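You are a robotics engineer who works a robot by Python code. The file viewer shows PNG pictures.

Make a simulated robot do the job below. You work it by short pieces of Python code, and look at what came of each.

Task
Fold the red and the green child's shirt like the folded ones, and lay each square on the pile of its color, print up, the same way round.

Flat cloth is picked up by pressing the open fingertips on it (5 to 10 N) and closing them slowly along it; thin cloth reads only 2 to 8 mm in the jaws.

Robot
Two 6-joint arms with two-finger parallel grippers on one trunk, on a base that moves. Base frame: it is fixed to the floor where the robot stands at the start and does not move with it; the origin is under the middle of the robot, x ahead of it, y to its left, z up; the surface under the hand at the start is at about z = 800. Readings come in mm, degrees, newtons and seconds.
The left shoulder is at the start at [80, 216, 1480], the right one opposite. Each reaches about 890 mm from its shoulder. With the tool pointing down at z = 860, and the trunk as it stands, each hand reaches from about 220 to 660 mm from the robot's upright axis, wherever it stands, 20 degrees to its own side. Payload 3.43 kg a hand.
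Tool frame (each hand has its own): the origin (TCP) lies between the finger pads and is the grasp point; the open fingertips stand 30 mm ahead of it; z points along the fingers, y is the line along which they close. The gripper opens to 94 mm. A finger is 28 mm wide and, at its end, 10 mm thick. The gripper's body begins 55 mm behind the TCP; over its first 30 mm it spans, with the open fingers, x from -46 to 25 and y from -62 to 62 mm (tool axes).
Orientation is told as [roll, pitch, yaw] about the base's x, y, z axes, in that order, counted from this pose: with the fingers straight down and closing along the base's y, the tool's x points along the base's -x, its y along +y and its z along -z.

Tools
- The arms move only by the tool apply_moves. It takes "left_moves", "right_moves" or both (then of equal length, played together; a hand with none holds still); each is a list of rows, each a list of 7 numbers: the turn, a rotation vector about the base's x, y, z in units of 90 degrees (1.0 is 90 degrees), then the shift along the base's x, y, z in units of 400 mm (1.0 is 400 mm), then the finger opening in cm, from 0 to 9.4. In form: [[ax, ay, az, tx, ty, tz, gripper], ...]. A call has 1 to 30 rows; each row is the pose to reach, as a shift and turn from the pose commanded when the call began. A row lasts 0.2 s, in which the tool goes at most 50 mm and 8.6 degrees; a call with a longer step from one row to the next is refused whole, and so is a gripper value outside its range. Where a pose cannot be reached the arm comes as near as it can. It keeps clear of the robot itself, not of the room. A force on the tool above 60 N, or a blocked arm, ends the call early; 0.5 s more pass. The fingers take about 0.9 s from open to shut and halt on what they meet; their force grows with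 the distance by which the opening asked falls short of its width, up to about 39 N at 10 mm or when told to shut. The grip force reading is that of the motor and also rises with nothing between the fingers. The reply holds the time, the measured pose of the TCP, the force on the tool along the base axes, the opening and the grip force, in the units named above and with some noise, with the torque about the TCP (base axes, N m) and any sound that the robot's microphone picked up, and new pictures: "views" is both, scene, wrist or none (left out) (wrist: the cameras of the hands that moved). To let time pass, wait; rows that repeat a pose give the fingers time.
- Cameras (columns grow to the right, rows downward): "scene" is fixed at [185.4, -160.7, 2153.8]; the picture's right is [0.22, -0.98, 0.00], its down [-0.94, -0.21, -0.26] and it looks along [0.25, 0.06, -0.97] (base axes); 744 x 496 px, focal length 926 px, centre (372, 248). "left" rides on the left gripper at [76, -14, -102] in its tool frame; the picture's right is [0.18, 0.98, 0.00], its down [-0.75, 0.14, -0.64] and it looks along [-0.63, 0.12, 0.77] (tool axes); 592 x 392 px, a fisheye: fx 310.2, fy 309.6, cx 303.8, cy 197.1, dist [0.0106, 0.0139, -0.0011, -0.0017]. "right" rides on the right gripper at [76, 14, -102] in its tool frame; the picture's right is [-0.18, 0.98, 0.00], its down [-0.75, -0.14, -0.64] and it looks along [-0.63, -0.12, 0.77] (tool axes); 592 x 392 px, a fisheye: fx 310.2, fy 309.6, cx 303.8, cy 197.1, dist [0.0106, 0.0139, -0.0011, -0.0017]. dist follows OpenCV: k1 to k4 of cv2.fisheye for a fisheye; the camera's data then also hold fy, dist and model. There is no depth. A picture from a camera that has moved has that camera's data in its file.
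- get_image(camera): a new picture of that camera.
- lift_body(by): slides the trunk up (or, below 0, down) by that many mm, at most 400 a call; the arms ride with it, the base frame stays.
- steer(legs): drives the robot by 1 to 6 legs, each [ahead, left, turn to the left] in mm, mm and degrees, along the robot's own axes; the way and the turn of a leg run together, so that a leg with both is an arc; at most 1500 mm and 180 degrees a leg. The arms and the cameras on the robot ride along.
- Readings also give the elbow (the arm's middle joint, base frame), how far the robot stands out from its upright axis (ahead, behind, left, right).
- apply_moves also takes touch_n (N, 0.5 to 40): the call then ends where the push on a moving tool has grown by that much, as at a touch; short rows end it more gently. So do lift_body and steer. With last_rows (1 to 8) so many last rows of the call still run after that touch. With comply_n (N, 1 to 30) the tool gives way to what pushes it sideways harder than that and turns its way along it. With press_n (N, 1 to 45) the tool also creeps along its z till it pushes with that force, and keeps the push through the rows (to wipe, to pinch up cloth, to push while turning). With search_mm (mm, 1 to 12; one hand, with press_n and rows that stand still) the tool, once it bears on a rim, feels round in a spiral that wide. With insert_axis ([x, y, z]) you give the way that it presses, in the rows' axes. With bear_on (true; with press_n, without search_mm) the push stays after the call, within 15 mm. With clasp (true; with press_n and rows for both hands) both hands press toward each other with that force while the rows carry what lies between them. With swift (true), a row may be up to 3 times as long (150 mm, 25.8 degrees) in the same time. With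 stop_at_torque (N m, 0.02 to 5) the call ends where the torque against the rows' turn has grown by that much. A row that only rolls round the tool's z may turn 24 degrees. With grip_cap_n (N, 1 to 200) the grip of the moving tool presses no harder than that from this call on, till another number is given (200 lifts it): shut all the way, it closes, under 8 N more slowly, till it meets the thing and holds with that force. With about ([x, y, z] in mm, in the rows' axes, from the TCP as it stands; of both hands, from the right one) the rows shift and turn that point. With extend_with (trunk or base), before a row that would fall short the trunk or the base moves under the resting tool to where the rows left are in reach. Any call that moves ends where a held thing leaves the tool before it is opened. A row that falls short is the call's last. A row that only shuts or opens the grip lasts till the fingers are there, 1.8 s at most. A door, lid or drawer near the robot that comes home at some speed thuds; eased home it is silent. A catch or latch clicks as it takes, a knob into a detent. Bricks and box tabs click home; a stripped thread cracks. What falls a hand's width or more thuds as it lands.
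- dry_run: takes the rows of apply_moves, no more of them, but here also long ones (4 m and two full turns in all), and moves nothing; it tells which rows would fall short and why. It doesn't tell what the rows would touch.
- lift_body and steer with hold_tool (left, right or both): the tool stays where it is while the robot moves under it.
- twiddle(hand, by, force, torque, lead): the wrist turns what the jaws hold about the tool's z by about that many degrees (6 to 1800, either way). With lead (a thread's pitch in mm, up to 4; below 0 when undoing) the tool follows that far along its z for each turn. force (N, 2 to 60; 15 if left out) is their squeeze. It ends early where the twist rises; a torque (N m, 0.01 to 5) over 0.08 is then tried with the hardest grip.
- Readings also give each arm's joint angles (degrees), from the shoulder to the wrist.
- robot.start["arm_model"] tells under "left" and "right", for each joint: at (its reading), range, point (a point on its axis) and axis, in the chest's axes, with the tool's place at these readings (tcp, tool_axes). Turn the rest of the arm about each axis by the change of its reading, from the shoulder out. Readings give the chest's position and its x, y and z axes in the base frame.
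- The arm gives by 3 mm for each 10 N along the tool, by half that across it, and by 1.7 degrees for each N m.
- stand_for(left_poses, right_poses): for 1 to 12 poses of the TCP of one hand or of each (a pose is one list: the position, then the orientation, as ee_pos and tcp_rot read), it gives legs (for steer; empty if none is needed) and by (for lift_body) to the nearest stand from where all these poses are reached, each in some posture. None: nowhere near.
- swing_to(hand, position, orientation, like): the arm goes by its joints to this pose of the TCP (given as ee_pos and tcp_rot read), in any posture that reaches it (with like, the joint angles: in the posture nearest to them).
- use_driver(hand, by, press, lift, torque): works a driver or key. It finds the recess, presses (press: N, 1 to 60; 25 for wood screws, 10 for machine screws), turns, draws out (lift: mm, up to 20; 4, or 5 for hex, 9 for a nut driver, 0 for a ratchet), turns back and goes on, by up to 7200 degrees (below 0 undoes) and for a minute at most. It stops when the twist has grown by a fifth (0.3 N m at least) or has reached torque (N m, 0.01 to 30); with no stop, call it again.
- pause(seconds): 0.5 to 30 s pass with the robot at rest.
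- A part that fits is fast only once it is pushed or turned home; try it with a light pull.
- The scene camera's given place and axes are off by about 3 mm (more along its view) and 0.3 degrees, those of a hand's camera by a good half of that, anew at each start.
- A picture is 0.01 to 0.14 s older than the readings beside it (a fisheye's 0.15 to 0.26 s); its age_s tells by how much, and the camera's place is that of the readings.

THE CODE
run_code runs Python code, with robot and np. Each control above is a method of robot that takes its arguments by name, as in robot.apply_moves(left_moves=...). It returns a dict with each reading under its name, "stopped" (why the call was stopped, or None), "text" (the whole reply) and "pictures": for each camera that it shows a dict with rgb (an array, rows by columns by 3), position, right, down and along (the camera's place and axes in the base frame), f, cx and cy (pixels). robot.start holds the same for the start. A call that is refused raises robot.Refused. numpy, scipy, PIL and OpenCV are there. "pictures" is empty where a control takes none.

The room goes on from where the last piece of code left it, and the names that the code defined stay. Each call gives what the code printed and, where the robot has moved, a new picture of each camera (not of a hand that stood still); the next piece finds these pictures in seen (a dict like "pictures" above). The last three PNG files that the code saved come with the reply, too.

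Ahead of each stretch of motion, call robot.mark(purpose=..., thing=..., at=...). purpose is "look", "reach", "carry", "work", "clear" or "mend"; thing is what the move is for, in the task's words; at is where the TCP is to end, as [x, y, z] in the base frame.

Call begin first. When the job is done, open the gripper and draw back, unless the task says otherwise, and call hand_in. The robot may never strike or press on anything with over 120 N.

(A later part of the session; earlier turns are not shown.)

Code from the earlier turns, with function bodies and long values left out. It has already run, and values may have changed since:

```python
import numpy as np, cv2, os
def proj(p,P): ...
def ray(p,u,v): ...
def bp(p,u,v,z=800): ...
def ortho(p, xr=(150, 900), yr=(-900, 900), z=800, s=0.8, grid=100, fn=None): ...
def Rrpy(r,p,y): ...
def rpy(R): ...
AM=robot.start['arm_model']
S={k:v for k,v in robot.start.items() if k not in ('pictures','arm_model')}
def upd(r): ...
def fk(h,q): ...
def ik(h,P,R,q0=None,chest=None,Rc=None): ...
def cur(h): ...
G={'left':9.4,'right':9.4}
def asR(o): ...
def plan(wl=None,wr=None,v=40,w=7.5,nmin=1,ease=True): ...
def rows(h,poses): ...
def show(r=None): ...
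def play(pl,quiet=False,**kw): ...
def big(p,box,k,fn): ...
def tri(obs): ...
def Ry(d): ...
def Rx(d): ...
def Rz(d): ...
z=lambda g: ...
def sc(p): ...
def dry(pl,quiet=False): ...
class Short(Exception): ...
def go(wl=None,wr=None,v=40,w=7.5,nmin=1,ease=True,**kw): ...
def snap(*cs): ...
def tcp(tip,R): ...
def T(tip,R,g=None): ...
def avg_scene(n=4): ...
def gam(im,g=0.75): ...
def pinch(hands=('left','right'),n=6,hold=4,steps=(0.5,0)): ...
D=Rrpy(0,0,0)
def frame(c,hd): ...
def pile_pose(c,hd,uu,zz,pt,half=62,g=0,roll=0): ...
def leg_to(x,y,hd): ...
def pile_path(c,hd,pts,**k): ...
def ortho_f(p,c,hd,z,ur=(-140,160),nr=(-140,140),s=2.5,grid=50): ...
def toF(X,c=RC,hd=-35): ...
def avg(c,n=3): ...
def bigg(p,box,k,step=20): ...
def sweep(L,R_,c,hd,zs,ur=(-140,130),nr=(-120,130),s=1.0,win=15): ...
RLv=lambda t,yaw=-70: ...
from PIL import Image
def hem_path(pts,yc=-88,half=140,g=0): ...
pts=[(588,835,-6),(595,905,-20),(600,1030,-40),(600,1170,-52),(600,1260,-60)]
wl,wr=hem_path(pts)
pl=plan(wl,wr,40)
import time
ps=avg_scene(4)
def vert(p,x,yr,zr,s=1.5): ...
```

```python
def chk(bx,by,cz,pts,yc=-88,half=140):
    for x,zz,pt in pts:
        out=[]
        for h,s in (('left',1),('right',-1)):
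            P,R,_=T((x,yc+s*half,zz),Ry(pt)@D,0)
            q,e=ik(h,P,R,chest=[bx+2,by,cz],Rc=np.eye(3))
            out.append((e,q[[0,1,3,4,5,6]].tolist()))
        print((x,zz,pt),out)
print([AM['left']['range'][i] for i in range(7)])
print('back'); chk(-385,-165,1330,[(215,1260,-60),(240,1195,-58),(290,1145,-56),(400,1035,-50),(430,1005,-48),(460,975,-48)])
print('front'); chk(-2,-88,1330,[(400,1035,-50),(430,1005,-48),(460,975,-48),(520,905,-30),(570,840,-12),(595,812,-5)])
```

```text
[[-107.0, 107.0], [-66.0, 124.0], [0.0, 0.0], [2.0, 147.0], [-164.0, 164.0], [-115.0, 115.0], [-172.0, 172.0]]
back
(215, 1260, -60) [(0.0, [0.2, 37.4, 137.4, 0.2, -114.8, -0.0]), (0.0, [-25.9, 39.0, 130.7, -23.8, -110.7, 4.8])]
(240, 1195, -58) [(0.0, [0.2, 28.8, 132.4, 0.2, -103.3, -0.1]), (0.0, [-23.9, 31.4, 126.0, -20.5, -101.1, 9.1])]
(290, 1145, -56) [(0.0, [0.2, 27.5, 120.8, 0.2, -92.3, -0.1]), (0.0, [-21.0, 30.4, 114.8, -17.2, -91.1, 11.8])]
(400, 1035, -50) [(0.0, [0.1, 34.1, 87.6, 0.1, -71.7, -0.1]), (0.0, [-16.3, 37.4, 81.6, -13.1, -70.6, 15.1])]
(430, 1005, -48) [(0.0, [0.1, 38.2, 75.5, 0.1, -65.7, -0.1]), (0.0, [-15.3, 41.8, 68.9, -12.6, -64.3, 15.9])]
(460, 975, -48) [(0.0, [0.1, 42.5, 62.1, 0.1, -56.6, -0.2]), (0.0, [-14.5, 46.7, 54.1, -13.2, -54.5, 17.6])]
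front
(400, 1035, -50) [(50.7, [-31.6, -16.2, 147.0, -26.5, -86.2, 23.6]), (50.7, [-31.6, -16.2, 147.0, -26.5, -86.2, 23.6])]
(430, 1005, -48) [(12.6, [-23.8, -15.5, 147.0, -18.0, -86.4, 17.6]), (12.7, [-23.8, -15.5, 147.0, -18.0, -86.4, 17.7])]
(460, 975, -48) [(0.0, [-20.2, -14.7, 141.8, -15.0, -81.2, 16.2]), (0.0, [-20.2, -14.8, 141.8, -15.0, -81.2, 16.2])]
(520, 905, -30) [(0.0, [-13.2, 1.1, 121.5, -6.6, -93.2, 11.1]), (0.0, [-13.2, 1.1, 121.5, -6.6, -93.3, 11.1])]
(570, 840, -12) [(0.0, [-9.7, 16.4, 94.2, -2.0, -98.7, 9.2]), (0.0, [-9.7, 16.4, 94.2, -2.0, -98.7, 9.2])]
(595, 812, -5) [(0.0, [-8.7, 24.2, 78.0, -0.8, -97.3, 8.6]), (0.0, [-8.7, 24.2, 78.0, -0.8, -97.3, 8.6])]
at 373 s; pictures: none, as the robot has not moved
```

```python
robot.mark(purpose='carry',thing='green shirt, to lay it flat',at=[192,54,1274])
r=upd(robot.steer(legs=[[-380,0,0]])); print(r['stopped'],S['robot x, y, heading']); show()
time.sleep(1.5)
ps=avg_scene(2); Image.fromarray(ps['rgb']).resize((1488,992),Image.BICUBIC).save('c.png')
```

```text
None [-380.4, -159.2, -0.4]
left [192.4, 54.4, 1273.9] [-0.2, -59.5, 0.4] F [-1.1, -2.0, 0.5] w 2.2 gf 38.4 q [0.4, 37.5, 0.0, 137.4, -0.3, -115.4, 0.1]
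right [191.3, -225.3, 1274.6] [0.3, -60.1, -0.6] F [-1.9, 0.5, 0.5] w 2.6 gf 38.7 q [-26.2, 39.0, 0.0, 130.4, -23.8, -110.2, 5.1]
at 379 s; pictures: scene, right, left, c.png
```

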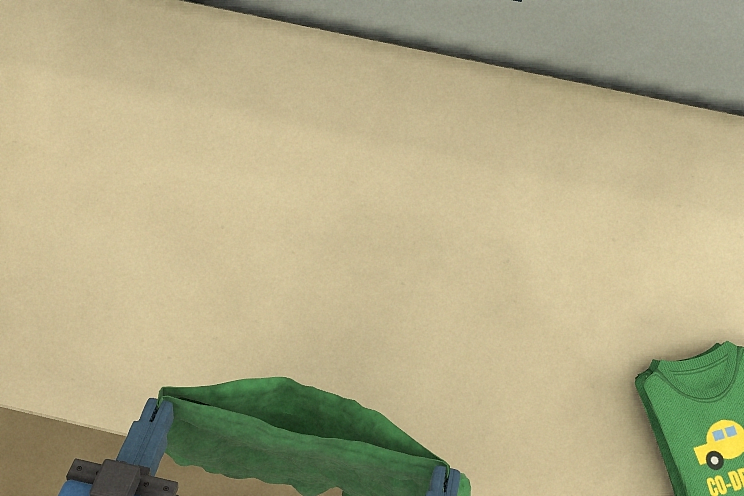

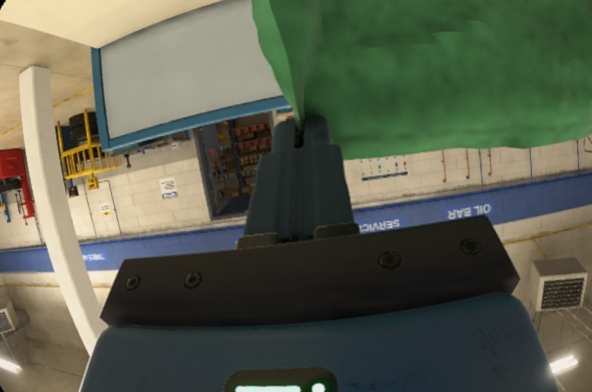

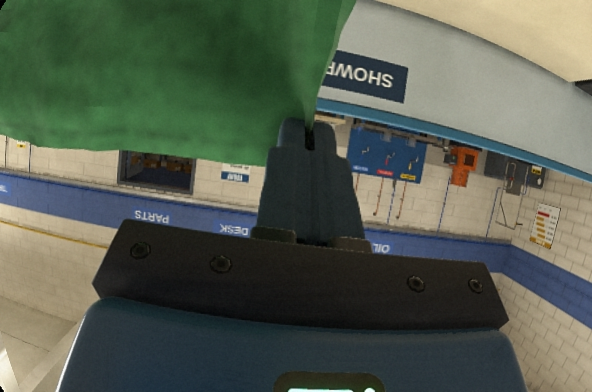

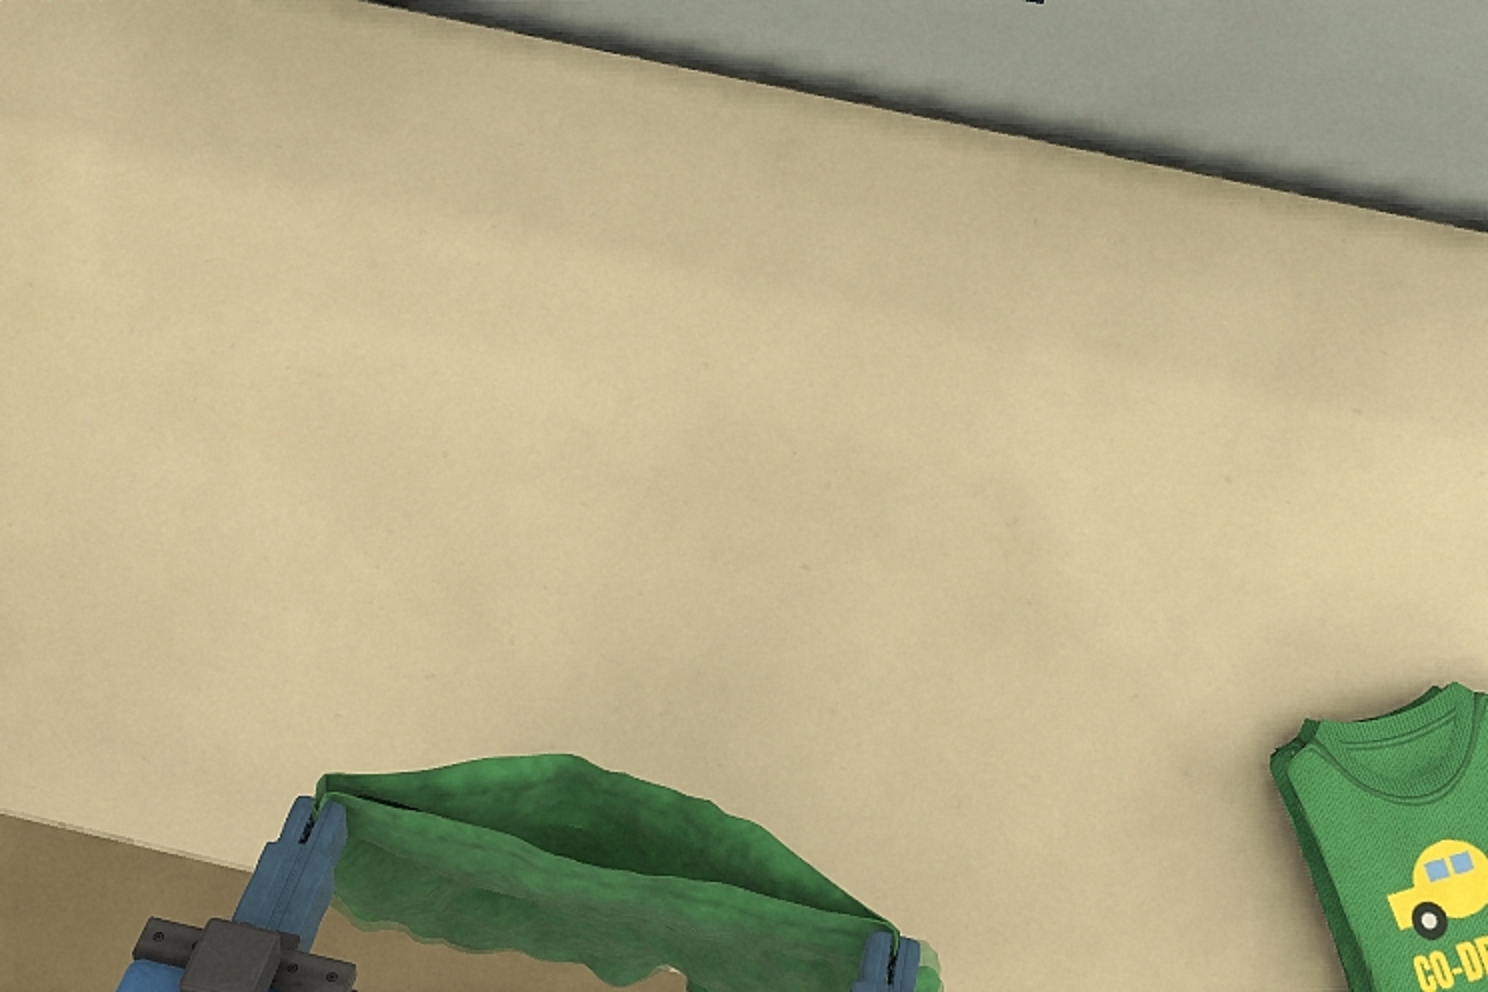

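```python
time.sleep(1.0)
ps2=avg_scene(4)
Image.fromarray(bigg(ps2,(140,360,500,496),4)).save('a.png')
o_=np.array(ps2['position'])
def tri2(uv1,uv2,d):
    w1=ray(ps2,*uv1); w2=ray(ps2,*uv2)
    A=np.c_[w1,-w2]; t=np.linalg.lstsq(A,np.array(d,float),rcond=None)[0]
    return (o_+w1*t[0]-d).round(), (o_+w2*t[1]).round()
print(tri2((373,231),(322,491),[382,-2.5,0]))
print(tri2((398,222),(335,483),[382,-2.5,0]))
```

```text
(array([172., -75., 828.]), array([172., -91., 827.]))
(array([ 187., -110.,  851.]), array([ 187., -107.,  851.]))
at 381 s; pictures: a.png
```

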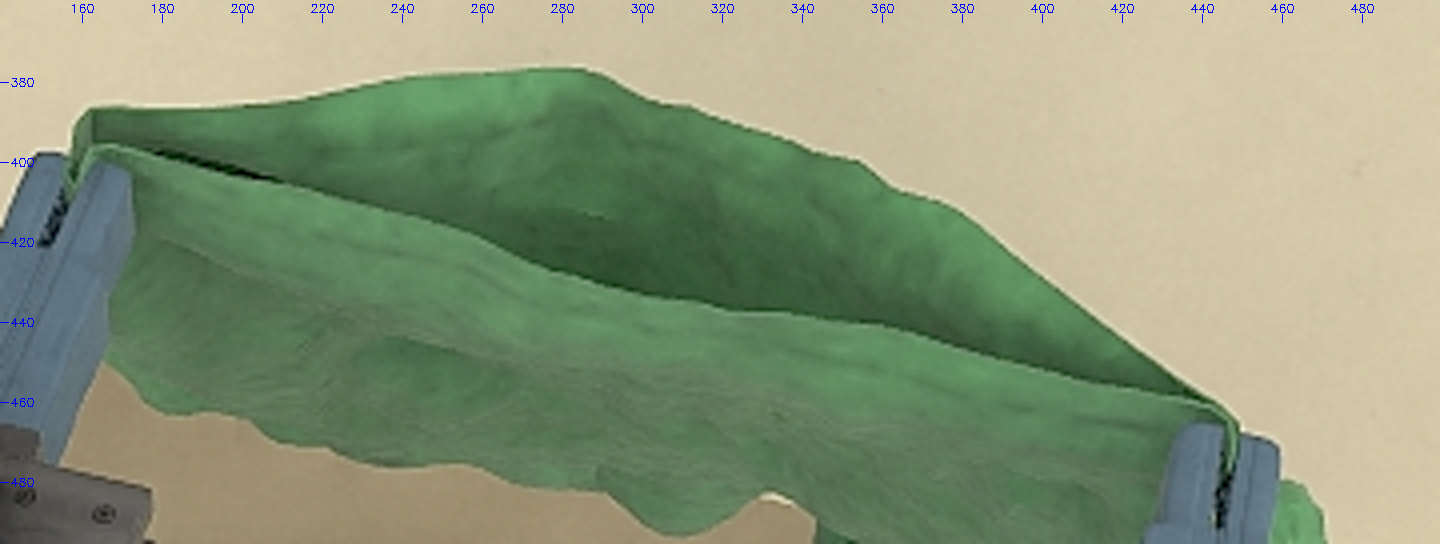

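```python
robot.mark(purpose='work',thing='green shirt, lay it flat print down',at=[455,54,1008])
wl,wr=hem_path([(252,1234,-59),(302,1182,-57),(400,1076,-52),(478,990,-48)],yc=-86)
go(wl,wr,v=22)
show()
ps=avg_scene(2); Image.fromarray(ps['rgb']).resize((1488,992),Image.BICUBIC).save('c.png')
```

```text
left [455.8, 53.9, 1010.2] [0.3, -48.3, 0.0] F [-1.6, -1.0, 0.7] w 2.2 gf 39.5 q [0.4, 45.6, 0.0, 58.9, -0.4, -56.2, 0.3]
right [456.3, -226.5, 1009.4] [0.2, -48.0, 0.1] F [-2.5, -0.2, 0.9] w 2.6 gf 38.4 q [-14.4, 51.2, 0.0, 48.1, -12.5, -52.8, 17.0]
left [455.8, 53.9, 1010.2] [0.3, -48.3, 0.0] F [-1.6, -1.0, 0.7] w 2.2 gf 39.5 q [0.4, 45.6, 0.0, 58.9, -0.4, -56.2, 0.3]
right [456.3, -226.5, 1009.4] [0.2, -48.0, 0.1] F [-2.5, -0.2, 0.9] w 2.6 gf 38.4 q [-14.4, 51.2, 0.0, 48.1, -12.5, -52.8, 17.0]
at 386 s; pictures: scene, right, left, c.png
```

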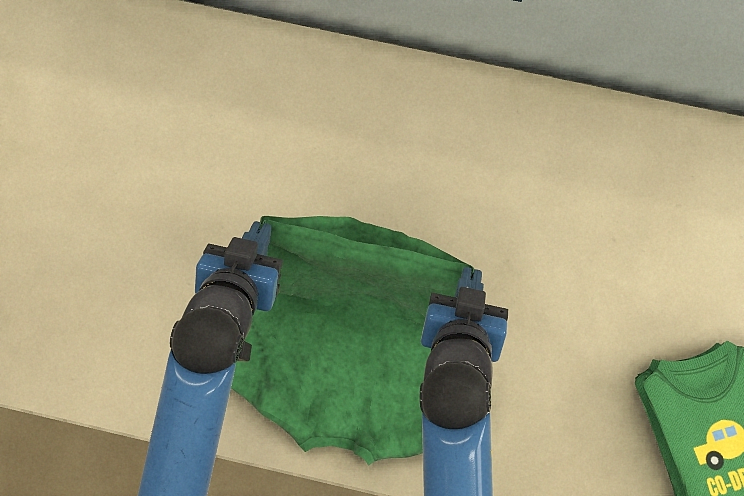

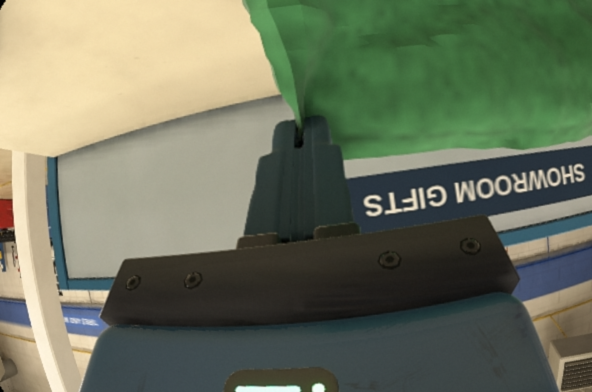

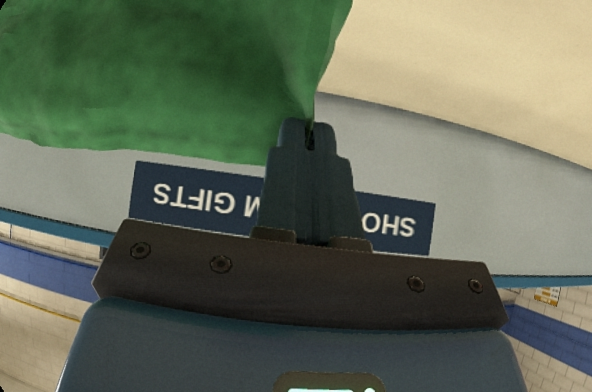

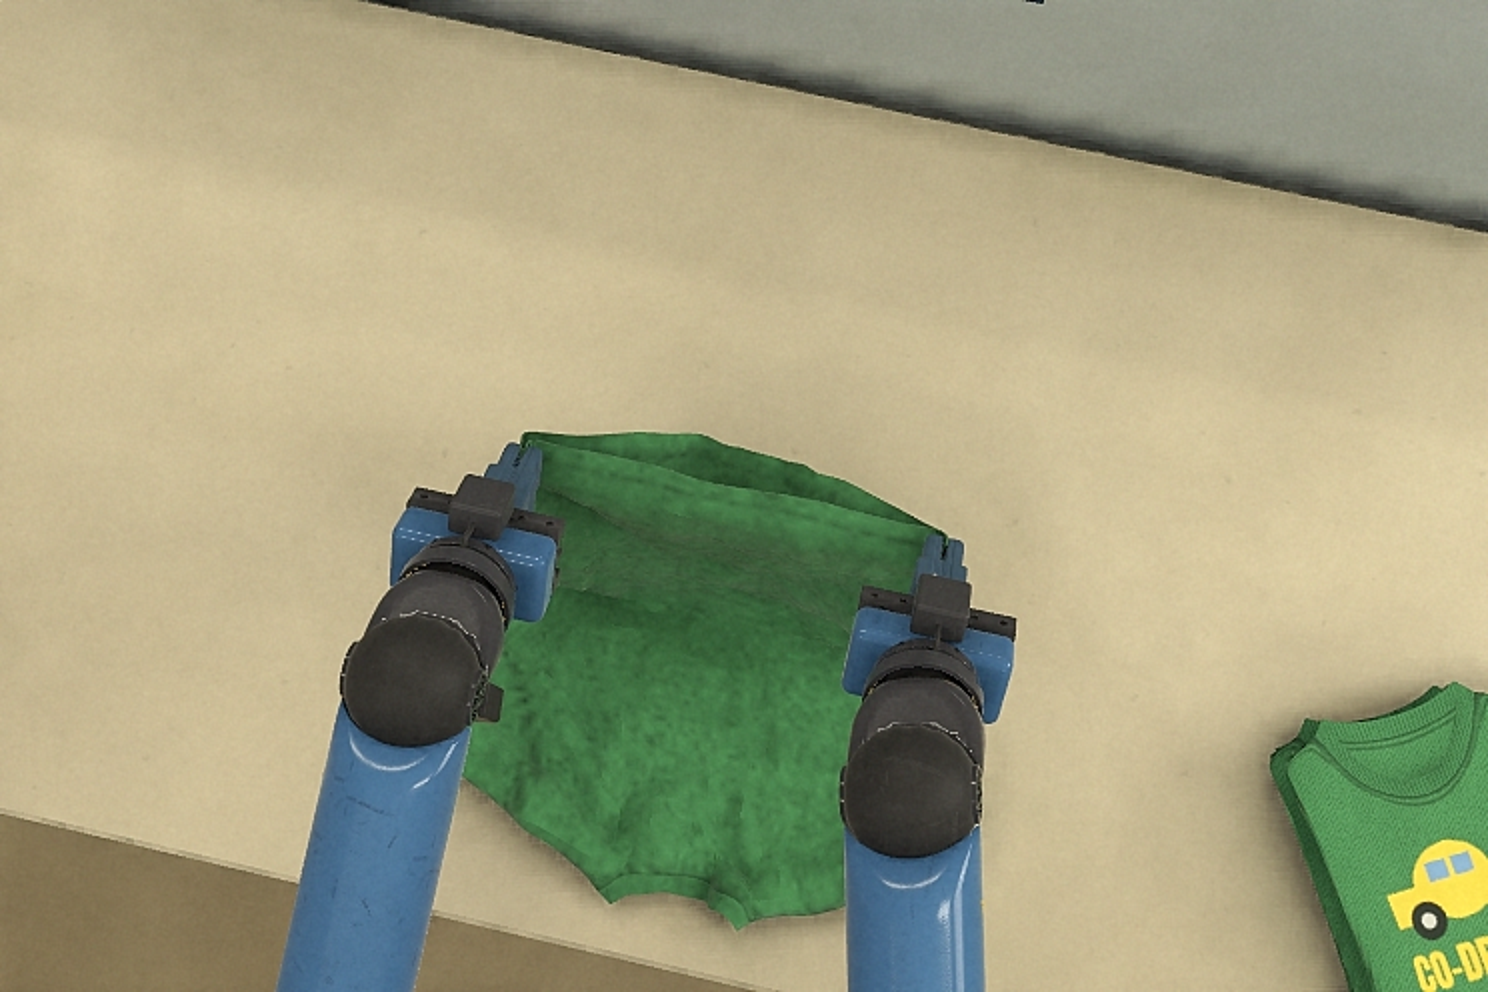

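```python
robot.mark(purpose='work',thing='green shirt, lay it flat print down',at=[456,54,1010])
lg=leg_to(0,-90,-0.4); print(lg)
r=upd(robot.steer(legs=[lg],hold_tool='both')); print(r['stopped'],S['robot x, y, heading'],S['chest position']); show()
ps=avg_scene(3); Image.fromarray(ortho(ps,(150,800),(-480,300),803,1.5,100)).save('a.png')
```

```text
[379.7, 72.0, 0.0]
None [-5.2, -92.5, -1.0] [-4.9, -92.3, 1329.9]
left [452.2, 51.9, 1009.9] [0.2, -47.9, -0.2] F [-1.2, -3.0, 0.8] w 2.2 gf 38.9 q [-16.8, -10.7, 0.0, 141.7, -13.0, -84.7, 13.1]
right [451.1, -228.5, 1010.3] [0.2, -48.0, -0.2] F [-1.4, 1.1, 2.2] w 2.6 gf 39.1 q [-20.3, -9.4, 0.0, 140.6, -14.3, -85.1, 14.7]
at 395 s; pictures: scene, right, left, a.png
```

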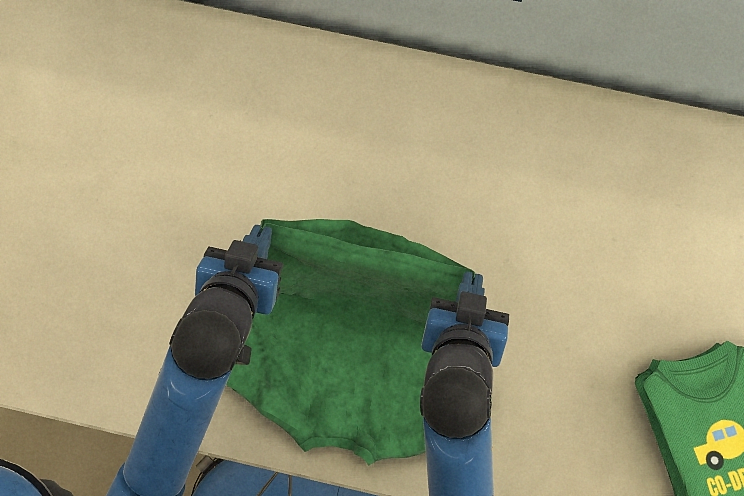

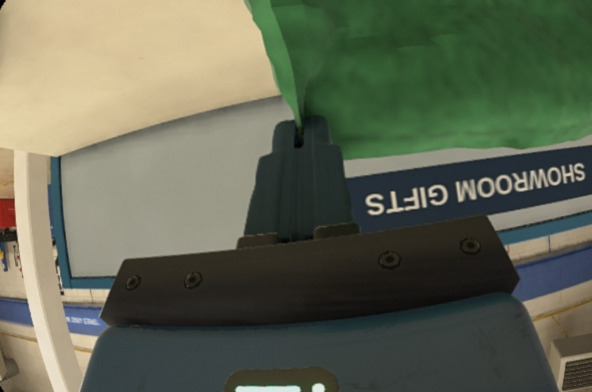

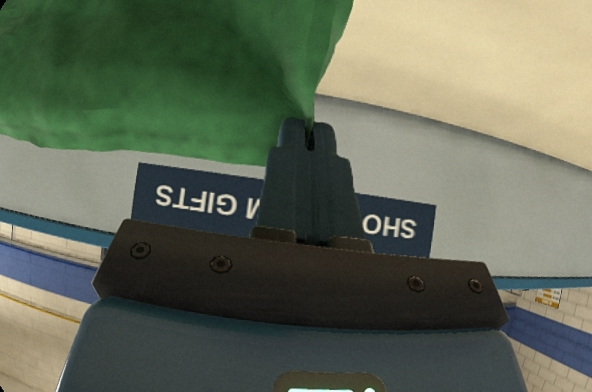

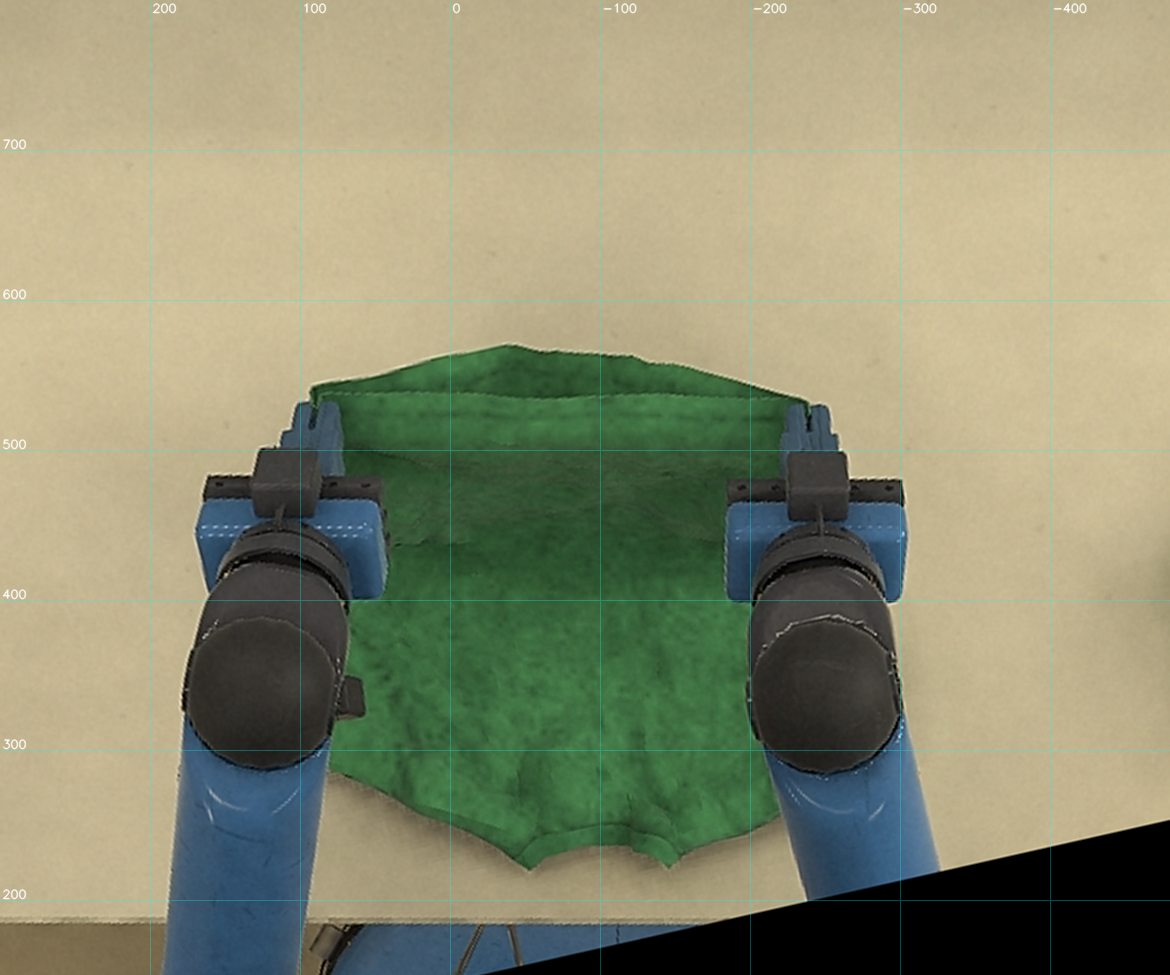

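```python
robot.mark(purpose='work',thing='green shirt, lay it flat print down',at=[625,44,842])
def hp(x,zz,pt,yc,half=140,g=0): 
    a,b=hem_path([(x,zz,pt)],yc,half,g); return a[0],b[0]
L=[hp(545,915,-31,-92),hp(598,855,-15,-95),hp(622,831,-8,-97),hp(626,811,-4,-97)]
go([l[0] for l in L],[l[1] for l in L],v=[24,22,16,10])
show()
ps=avg_scene(3); Image.fromarray(ortho(ps,(150,800),(-480,300),803,1.5,100)).save('a.png')
```

```text
left [623.6, 43.3, 841.3] [-0.2, -4.1, 0.0] F [0.4, -1.2, 1.1] w 2.2 gf 38.2 q [-7.6, 30.7, 0.0, 67.5, -0.4, -94.1, 8.3]
right [623.6, -237.2, 841.5] [0.0, -3.9, 0.2] F [-2.0, -0.5, 2.6] w 2.6 gf 39.0 q [-8.4, 31.9, 0.0, 65.6, -0.5, -93.6, 7.3]
left [623.6, 43.3, 841.3] [-0.2, -4.1, 0.0] F [0.4, -1.2, 1.1] w 2.2 gf 38.2 q [-7.6, 30.7, 0.0, 67.5, -0.4, -94.1, 8.3]
right [623.6, -237.2, 841.5] [0.0, -3.9, 0.2] F [-2.0, -0.5, 2.6] w 2.6 gf 39.0 q [-8.4, 31.9, 0.0, 65.6, -0.5, -93.6, 7.3]
at 398 s; pictures: scene, right, left, a.png
```

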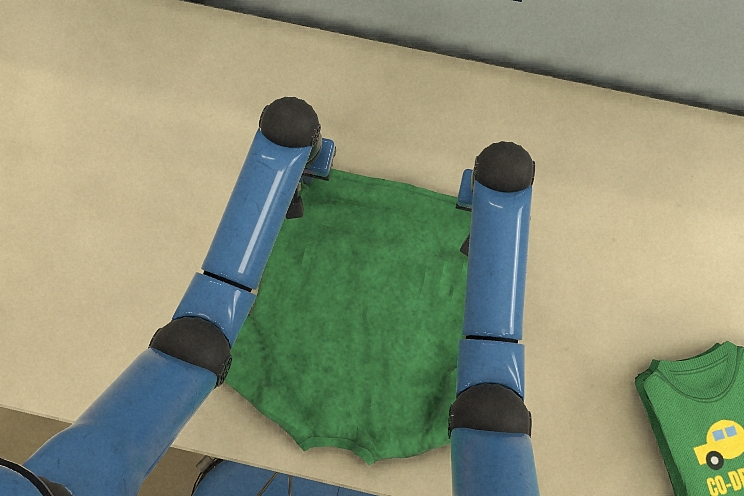

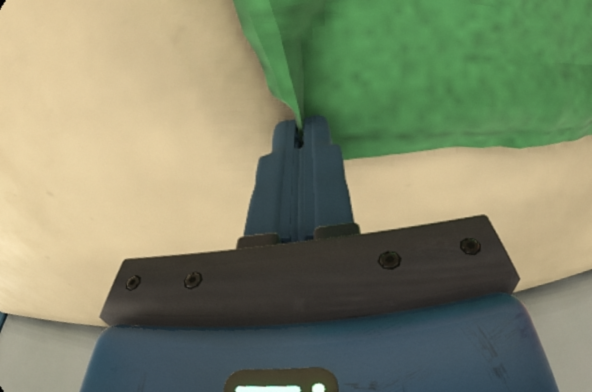

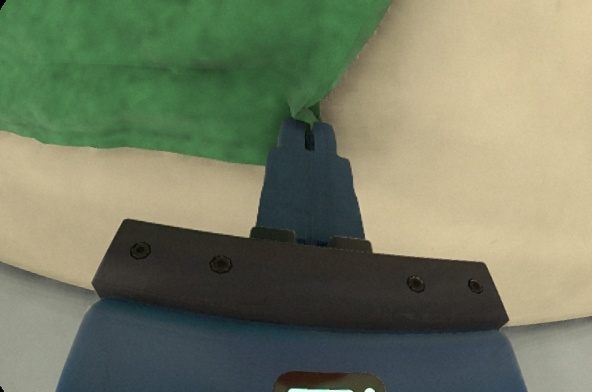

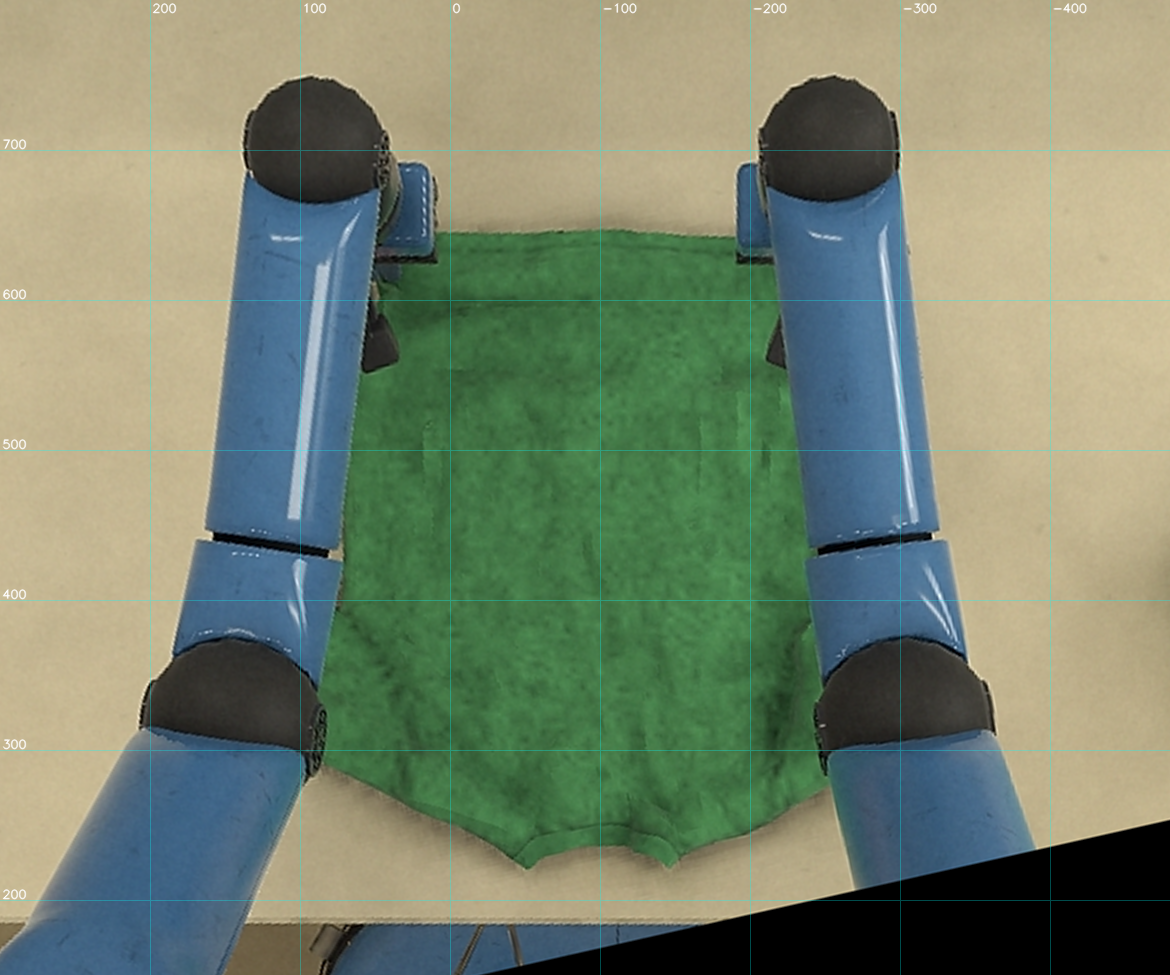

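```python
def q(h,tip,R,cz=None,b=None):
    P,R_,_=T(tip,R,0)
    if b is None:
        ch=np.array(S['chest position'],float); Rc=np.array(S['chest axes']).T
    else: ch=np.array([b[0],b[1],1330.]); Rc=Rz(b[2])
    if cz: ch[2]=cz
    qq,e=ik(h,P,R_,chest=ch,Rc=Rc); return e,qq[[0,1,3,4,5,6]].tolist()
for cz in (1330,1360,1390):
    print(cz)
    for pt in (0,-8,-15,-22): print(' far',pt,q('right',(625,42,803),Ry(pt)@D,cz))
    for tip,pt in (((320,140,803),0),((320,0,900),0),((320,0,900),-15),((320,-160,815),0),((275,40,803),0),((275,-10,850),0),((310,150,885),-10)): print(' near',tip,pt,q('left',tip,Ry(pt)@D,cz))
```

```text
1330
 far 0 (28.5, [-33.2, 59.8, 12.5, 0.0, -69.4, 32.4])
 far -8 (8.2, [-34.8, 58.9, 12.5, -4.9, -64.1, 35.8])
 far -15 (0.0, [-36.3, 49.1, 30.9, -9.3, -68.0, 38.0])
 far -22 (0.0, [-37.8, 41.9, 43.1, -14.1, -67.8, 40.4])
 near (320, 140, 803) 0 (0.0, [5.0, -16.9, 125.3, -0.0, -108.4, -4.2])
 near (320, 0, 900) 0 (45.8, [-26.0, -13.0, 134.4, 0.0, -115.0, 26.8])
 near (320, 0, 900) -15 (0.0, [-33.2, -15.4, 141.2, -9.0, -113.1, 29.5])
 near (320, -160, 815) 0 (0.0, [-48.6, 4.0, 106.9, 0.0, -110.9, 49.4])
 near (275, 40, 803) 0 (0.0, [-21.8, -21.9, 128.9, 0.0, -107.1, 22.6])
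 near (275, -10, 850) 0 (8.3, [-33.0, -16.8, 132.9, 0.0, -115.0, 33.8])
 near (310, 150, 885) -10 (0.0, [9.1, -21.0, 143.1, 1.5, -112.3, -7.5])
1360
 far 0 (39.6, [-33.2, 57.5, 12.5, 0.0, -66.1, 32.4])
 far -8 (19.9, [-34.8, 56.5, 12.5, -5.0, -60.6, 36.0])
 far -15 (4.5, [-36.3, 55.4, 12.5, -10.4, -55.7, 40.4])
 far -22 (0.0, [-37.8, 45.0, 31.7, -15.1, -59.7, 42.7])
 near (320, 140, 803) 0 (0.0, [5.0, -17.7, 120.5, -0.0, -102.8, -4.2])
 near (320, 0, 900) 0 (25.4, [-26.0, -12.1, 130.6, 0.0, -115.0, 26.8])
 near (320, 0, 900) -15 (0.0, [-33.2, -17.9, 137.2, -8.7, -106.6, 30.6])
 near (320, -160, 815) 0 (0.0, [-48.6, 3.0, 102.5, 0.0, -105.6, 49.4])
 near (275, 40, 803) 0 (0.0, [-21.8, -22.6, 124.0, 0.0, -101.4, 22.6])
 near (275, -10, 850) 0 (0.0, [-33.0, -17.2, 128.6, 0.0, -111.5, 33.8])
 near (310, 150, 885) -10 (0.0, [9.1, -23.2, 138.8, 1.5, -105.7, -7.7])
1390
 far 0 (51.7, [-33.2, 55.2, 12.5, 0.0, -62.8, 32.4])
 far -8 (32.6, [-34.7, 54.2, 12.5, -5.1, -57.2, 36.2])
 far -15 (17.8, [-36.2, 53.1, 12.5, -10.6, -52.2, 40.8])
 far -22 (5.5, [-37.8, 51.7, 12.5, -17.7, -47.3, 47.1])
 near (320, 140, 803) 0 (0.0, [5.0, -18.0, 115.3, -0.0, -97.3, -4.2])
 near (320, 0, 900) 0 (4.8, [-26.0, -11.1, 126.8, 0.0, -115.0, 26.8])
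 near (320, 0, 900) -15 (0.0, [-33.2, -19.8, 132.8, -8.4, -100.4, 31.5])
 near (320, -160, 815) 0 (0.0, [-48.6, 2.5, 97.7, 0.0, -100.3, 49.4])
 near (275, 40, 803) 0 (0.0, [-21.8, -22.7, 118.7, 0.0, -96.0, 22.6])
 near (275, -10, 850) 0 (0.0, [-33.0, -18.2, 124.0, 0.0, -105.7, 33.8])
 near (310, 150, 885) -10 (0.0, [9.1, -24.8, 134.2, 1.4, -99.5, -7.9])
at 398 s; pictures: none, as the robot has not moved
```

```python
robot.mark(purpose='clear',thing='green shirt, hem',at=[618,50,875])
upd(robot.apply_moves(left_moves=[z(3.2)],right_moves=[z(3.2)])); G['left']=G['right']=3.2
robot.mark(purpose='reach',thing='green shirt, left sleeve and left hem corner',at=[295,140,905])
wl=[T((622,50,845),Ry(-6)@D,3.2),T((520,100,872),Ry(-10)@D,3.2),T((305,135,876),Ry(-12)@D,3.2)]
wr=[T((624,-243,845),Ry(-6)@D,3.2),T((618,-170,862),Ry(-10)@D,3.2),T((606,36,848),Ry(-13)@D,3.2)]
go(wl,wr,v=[25,42,42])
ps=avg_scene(3); Image.fromarray(ortho(ps,(150,800),(-480,300),803,1.5,100)).save('a.png')
pl_=avg('left',3); pr_=avg('right',3)
Image.fromarray(gam(ortho(pl_,(230,520),(-60,260),805,3,20))).save('b.png')
Image.fromarray(gam(ortho(pr_,(520,700),(-80,140),805,4,20))).save('c.png')
```

```text
left [299.1, 134.6, 906.0] [0.1, -11.7, -0.1] F [-0.7, -2.3, 0.5] w 32.3 gf 0.1 q [4.8, -24.4, 0.0, 143.5, 0.8, -107.5, -3.7]
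right [598.9, 35.9, 876.5] [0.1, -13.0, -0.4] F [-2.0, 1.0, -0.1] w 31.4 gf 0.0 q [-36.5, 42.4, 0.0, 52.3, -7.6, -84.1, 36.1]
at 402 s; pictures: scene, right, left, a.png, b.png, c.png
```

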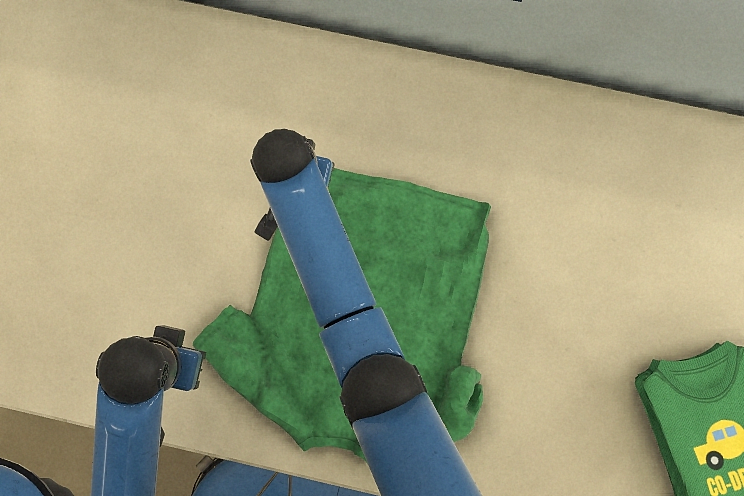

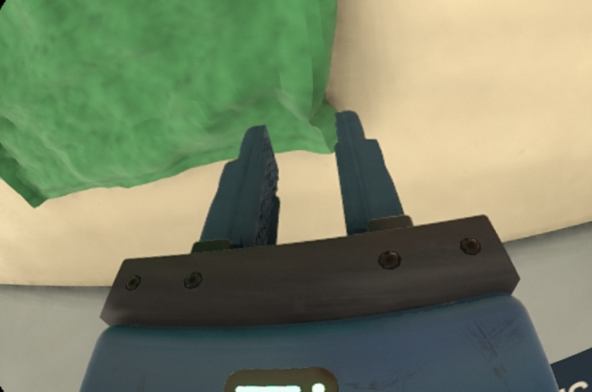

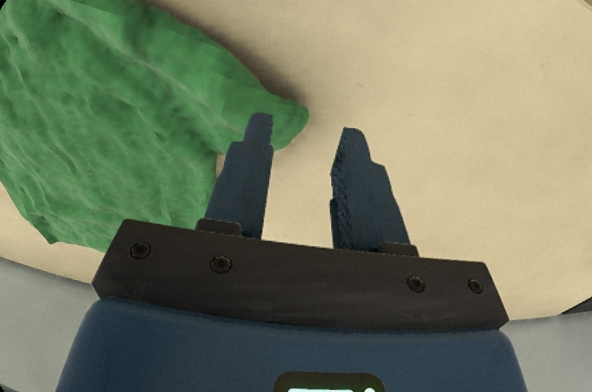

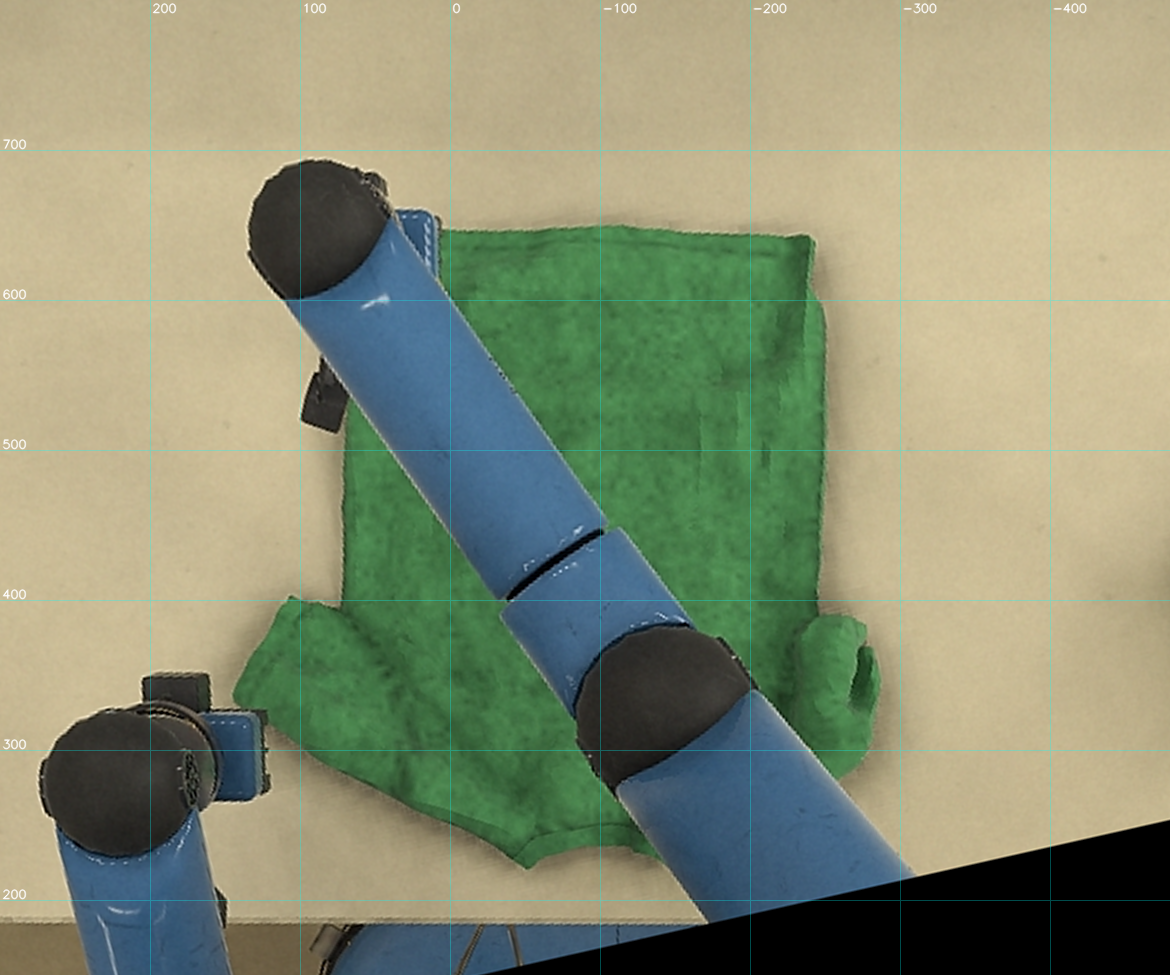

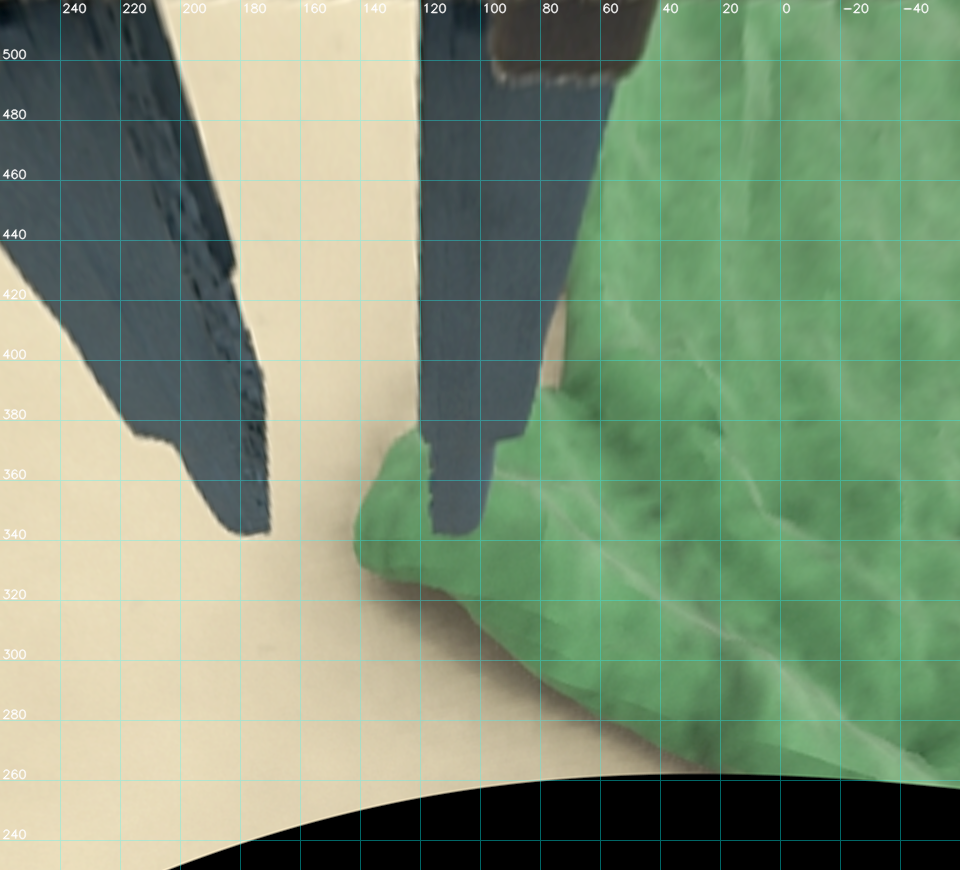

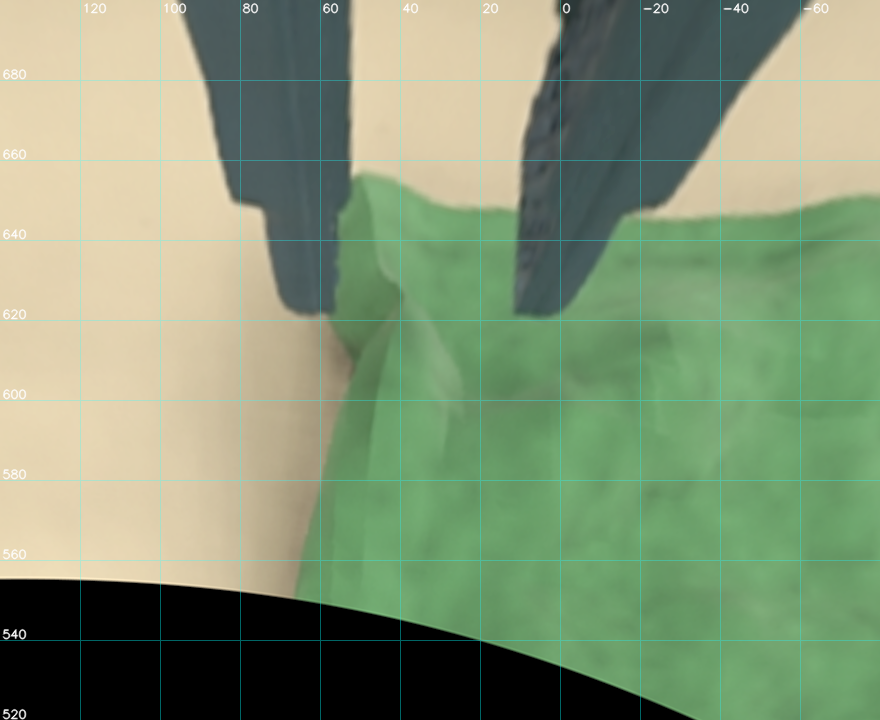

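```python
robot.mark(purpose='reach',thing='green shirt, left sleeve and left hem corner',at=[346,127,835])
wl=[T((342,128,826),Ry(-2)@D,3.4),T((346,127,806),D,3.4)]
wr=[T((628,42,826),Ry(-15)@D,3.6),T((631,42,809.5),Ry(-16)@D,3.6)]
go(wl,wr,v=[28,12])
pinch(n=5,steps=(0,))
pl_=avg('left',2); pr_=avg('right',2)
Image.fromarray(np.hstack([pl_['rgb'],pr_['rgb']])).save('b.png')
```

```text
left [345.7, 127.7, 835.6] [-0.1, -0.1, 0.0] F [-0.1, -2.3, 2.0] w 32.3 gf 0.0 q [2.0, -12.8, 0.0, 122.5, 0.1, -109.6, -1.2]
right [623.0, 42.0, 839.0] [0.1, -16.1, 0.1] F [-1.5, -0.6, 3.5] w 35.5 gf 0.1 q [-36.2, 48.7, 0.0, 32.9, -9.8, -68.6, 37.8]
left [345.2, 127.3, 834.1] [-0.2, -0.3, 0.0] F [0.4, -2.8, 4.8] w 2.6 gf 38.8 q [2.1, -13.0, 0.0, 122.4, 0.2, -109.1, -1.2]
right [623.3, 41.9, 836.7] [0.1, -16.1, 0.1] F [-0.9, 1.1, 3.5] w 2.6 gf 39.2 q [-36.1, 49.2, 0.0, 31.5, -9.9, -67.7, 37.9]
dt 2.2
at 406 s; pictures: scene, right, left, b.png
```

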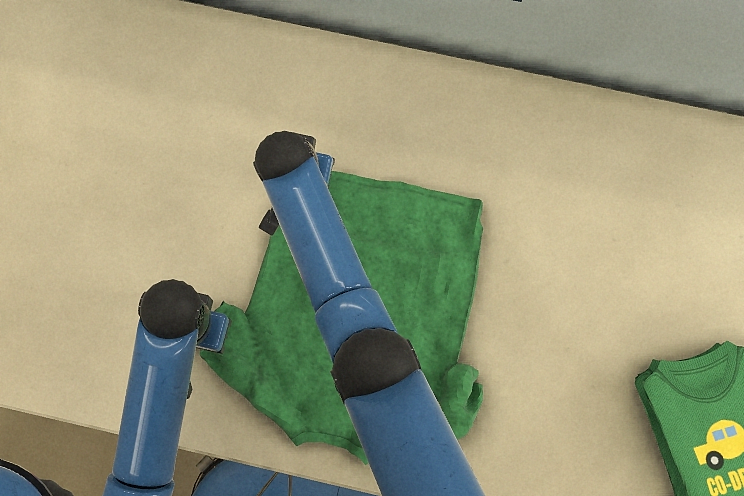

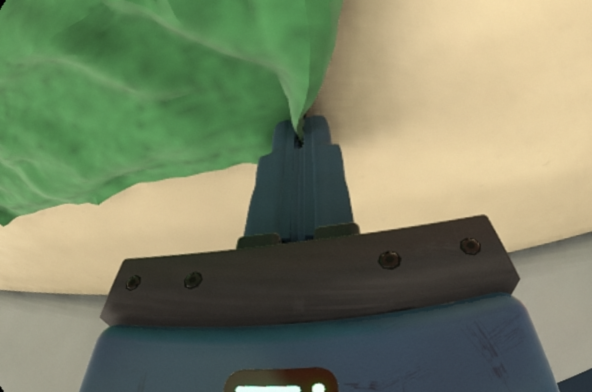

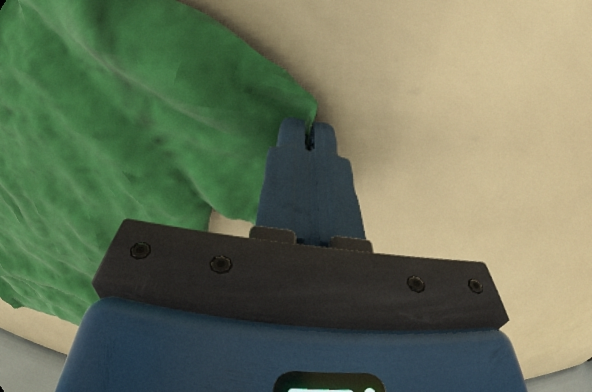

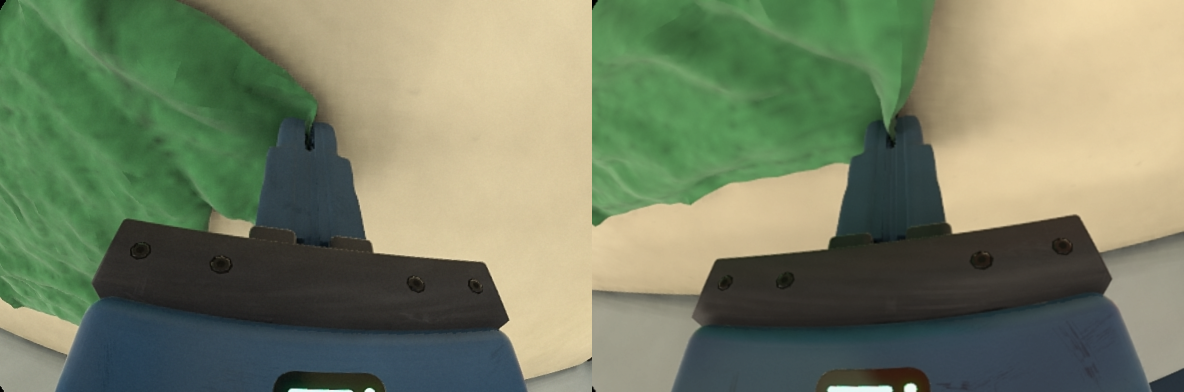

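```python
ps=avg_scene(3); Image.fromarray(ortho(ps,(180,700),(-340,200),805,2,50)).save('a.png')
print(S['left_elbow'],S['right_elbow'])
wl=[T((346,112,838),Ry(-5)@D,0),T((345,65,868),Ry(-14)@D,0),T((344,0,880),Ry(-20)@D,0),T((344,-60,872),Ry(-22)@D,0),T((344,-105,848),Ry(-22)@D,0),T((344,-120,820),Ry(-22)@D,0)]
wr=[T((631,42,815),Ry(-16)@D,0),T((630,39,824),Ry(-16)@D,0),T((629,28,838),Ry(-16)@D,0),T((629,0,846),Ry(-14)@D,0),T((629,-25,836),Ry(-12)@D,0),T((629,-36,818),Ry(-10)@D,0)]
pl=plan(wl,wr,20); dry(pl)
```

```text
[33.0, 121.0, 969.0] [316.0, -136.0, 1121.0]
17 rows; left hand would fall short: row 14, 15, 16, 17 (row 14: the arm would meet the other arm; short by 11.0 mm and 0.0 degrees; another posture of the arm reaches the last pose; with extend_with the robot looks for a place from which the rows are in reach)
at 406 s; pictures: scene, a.png
```

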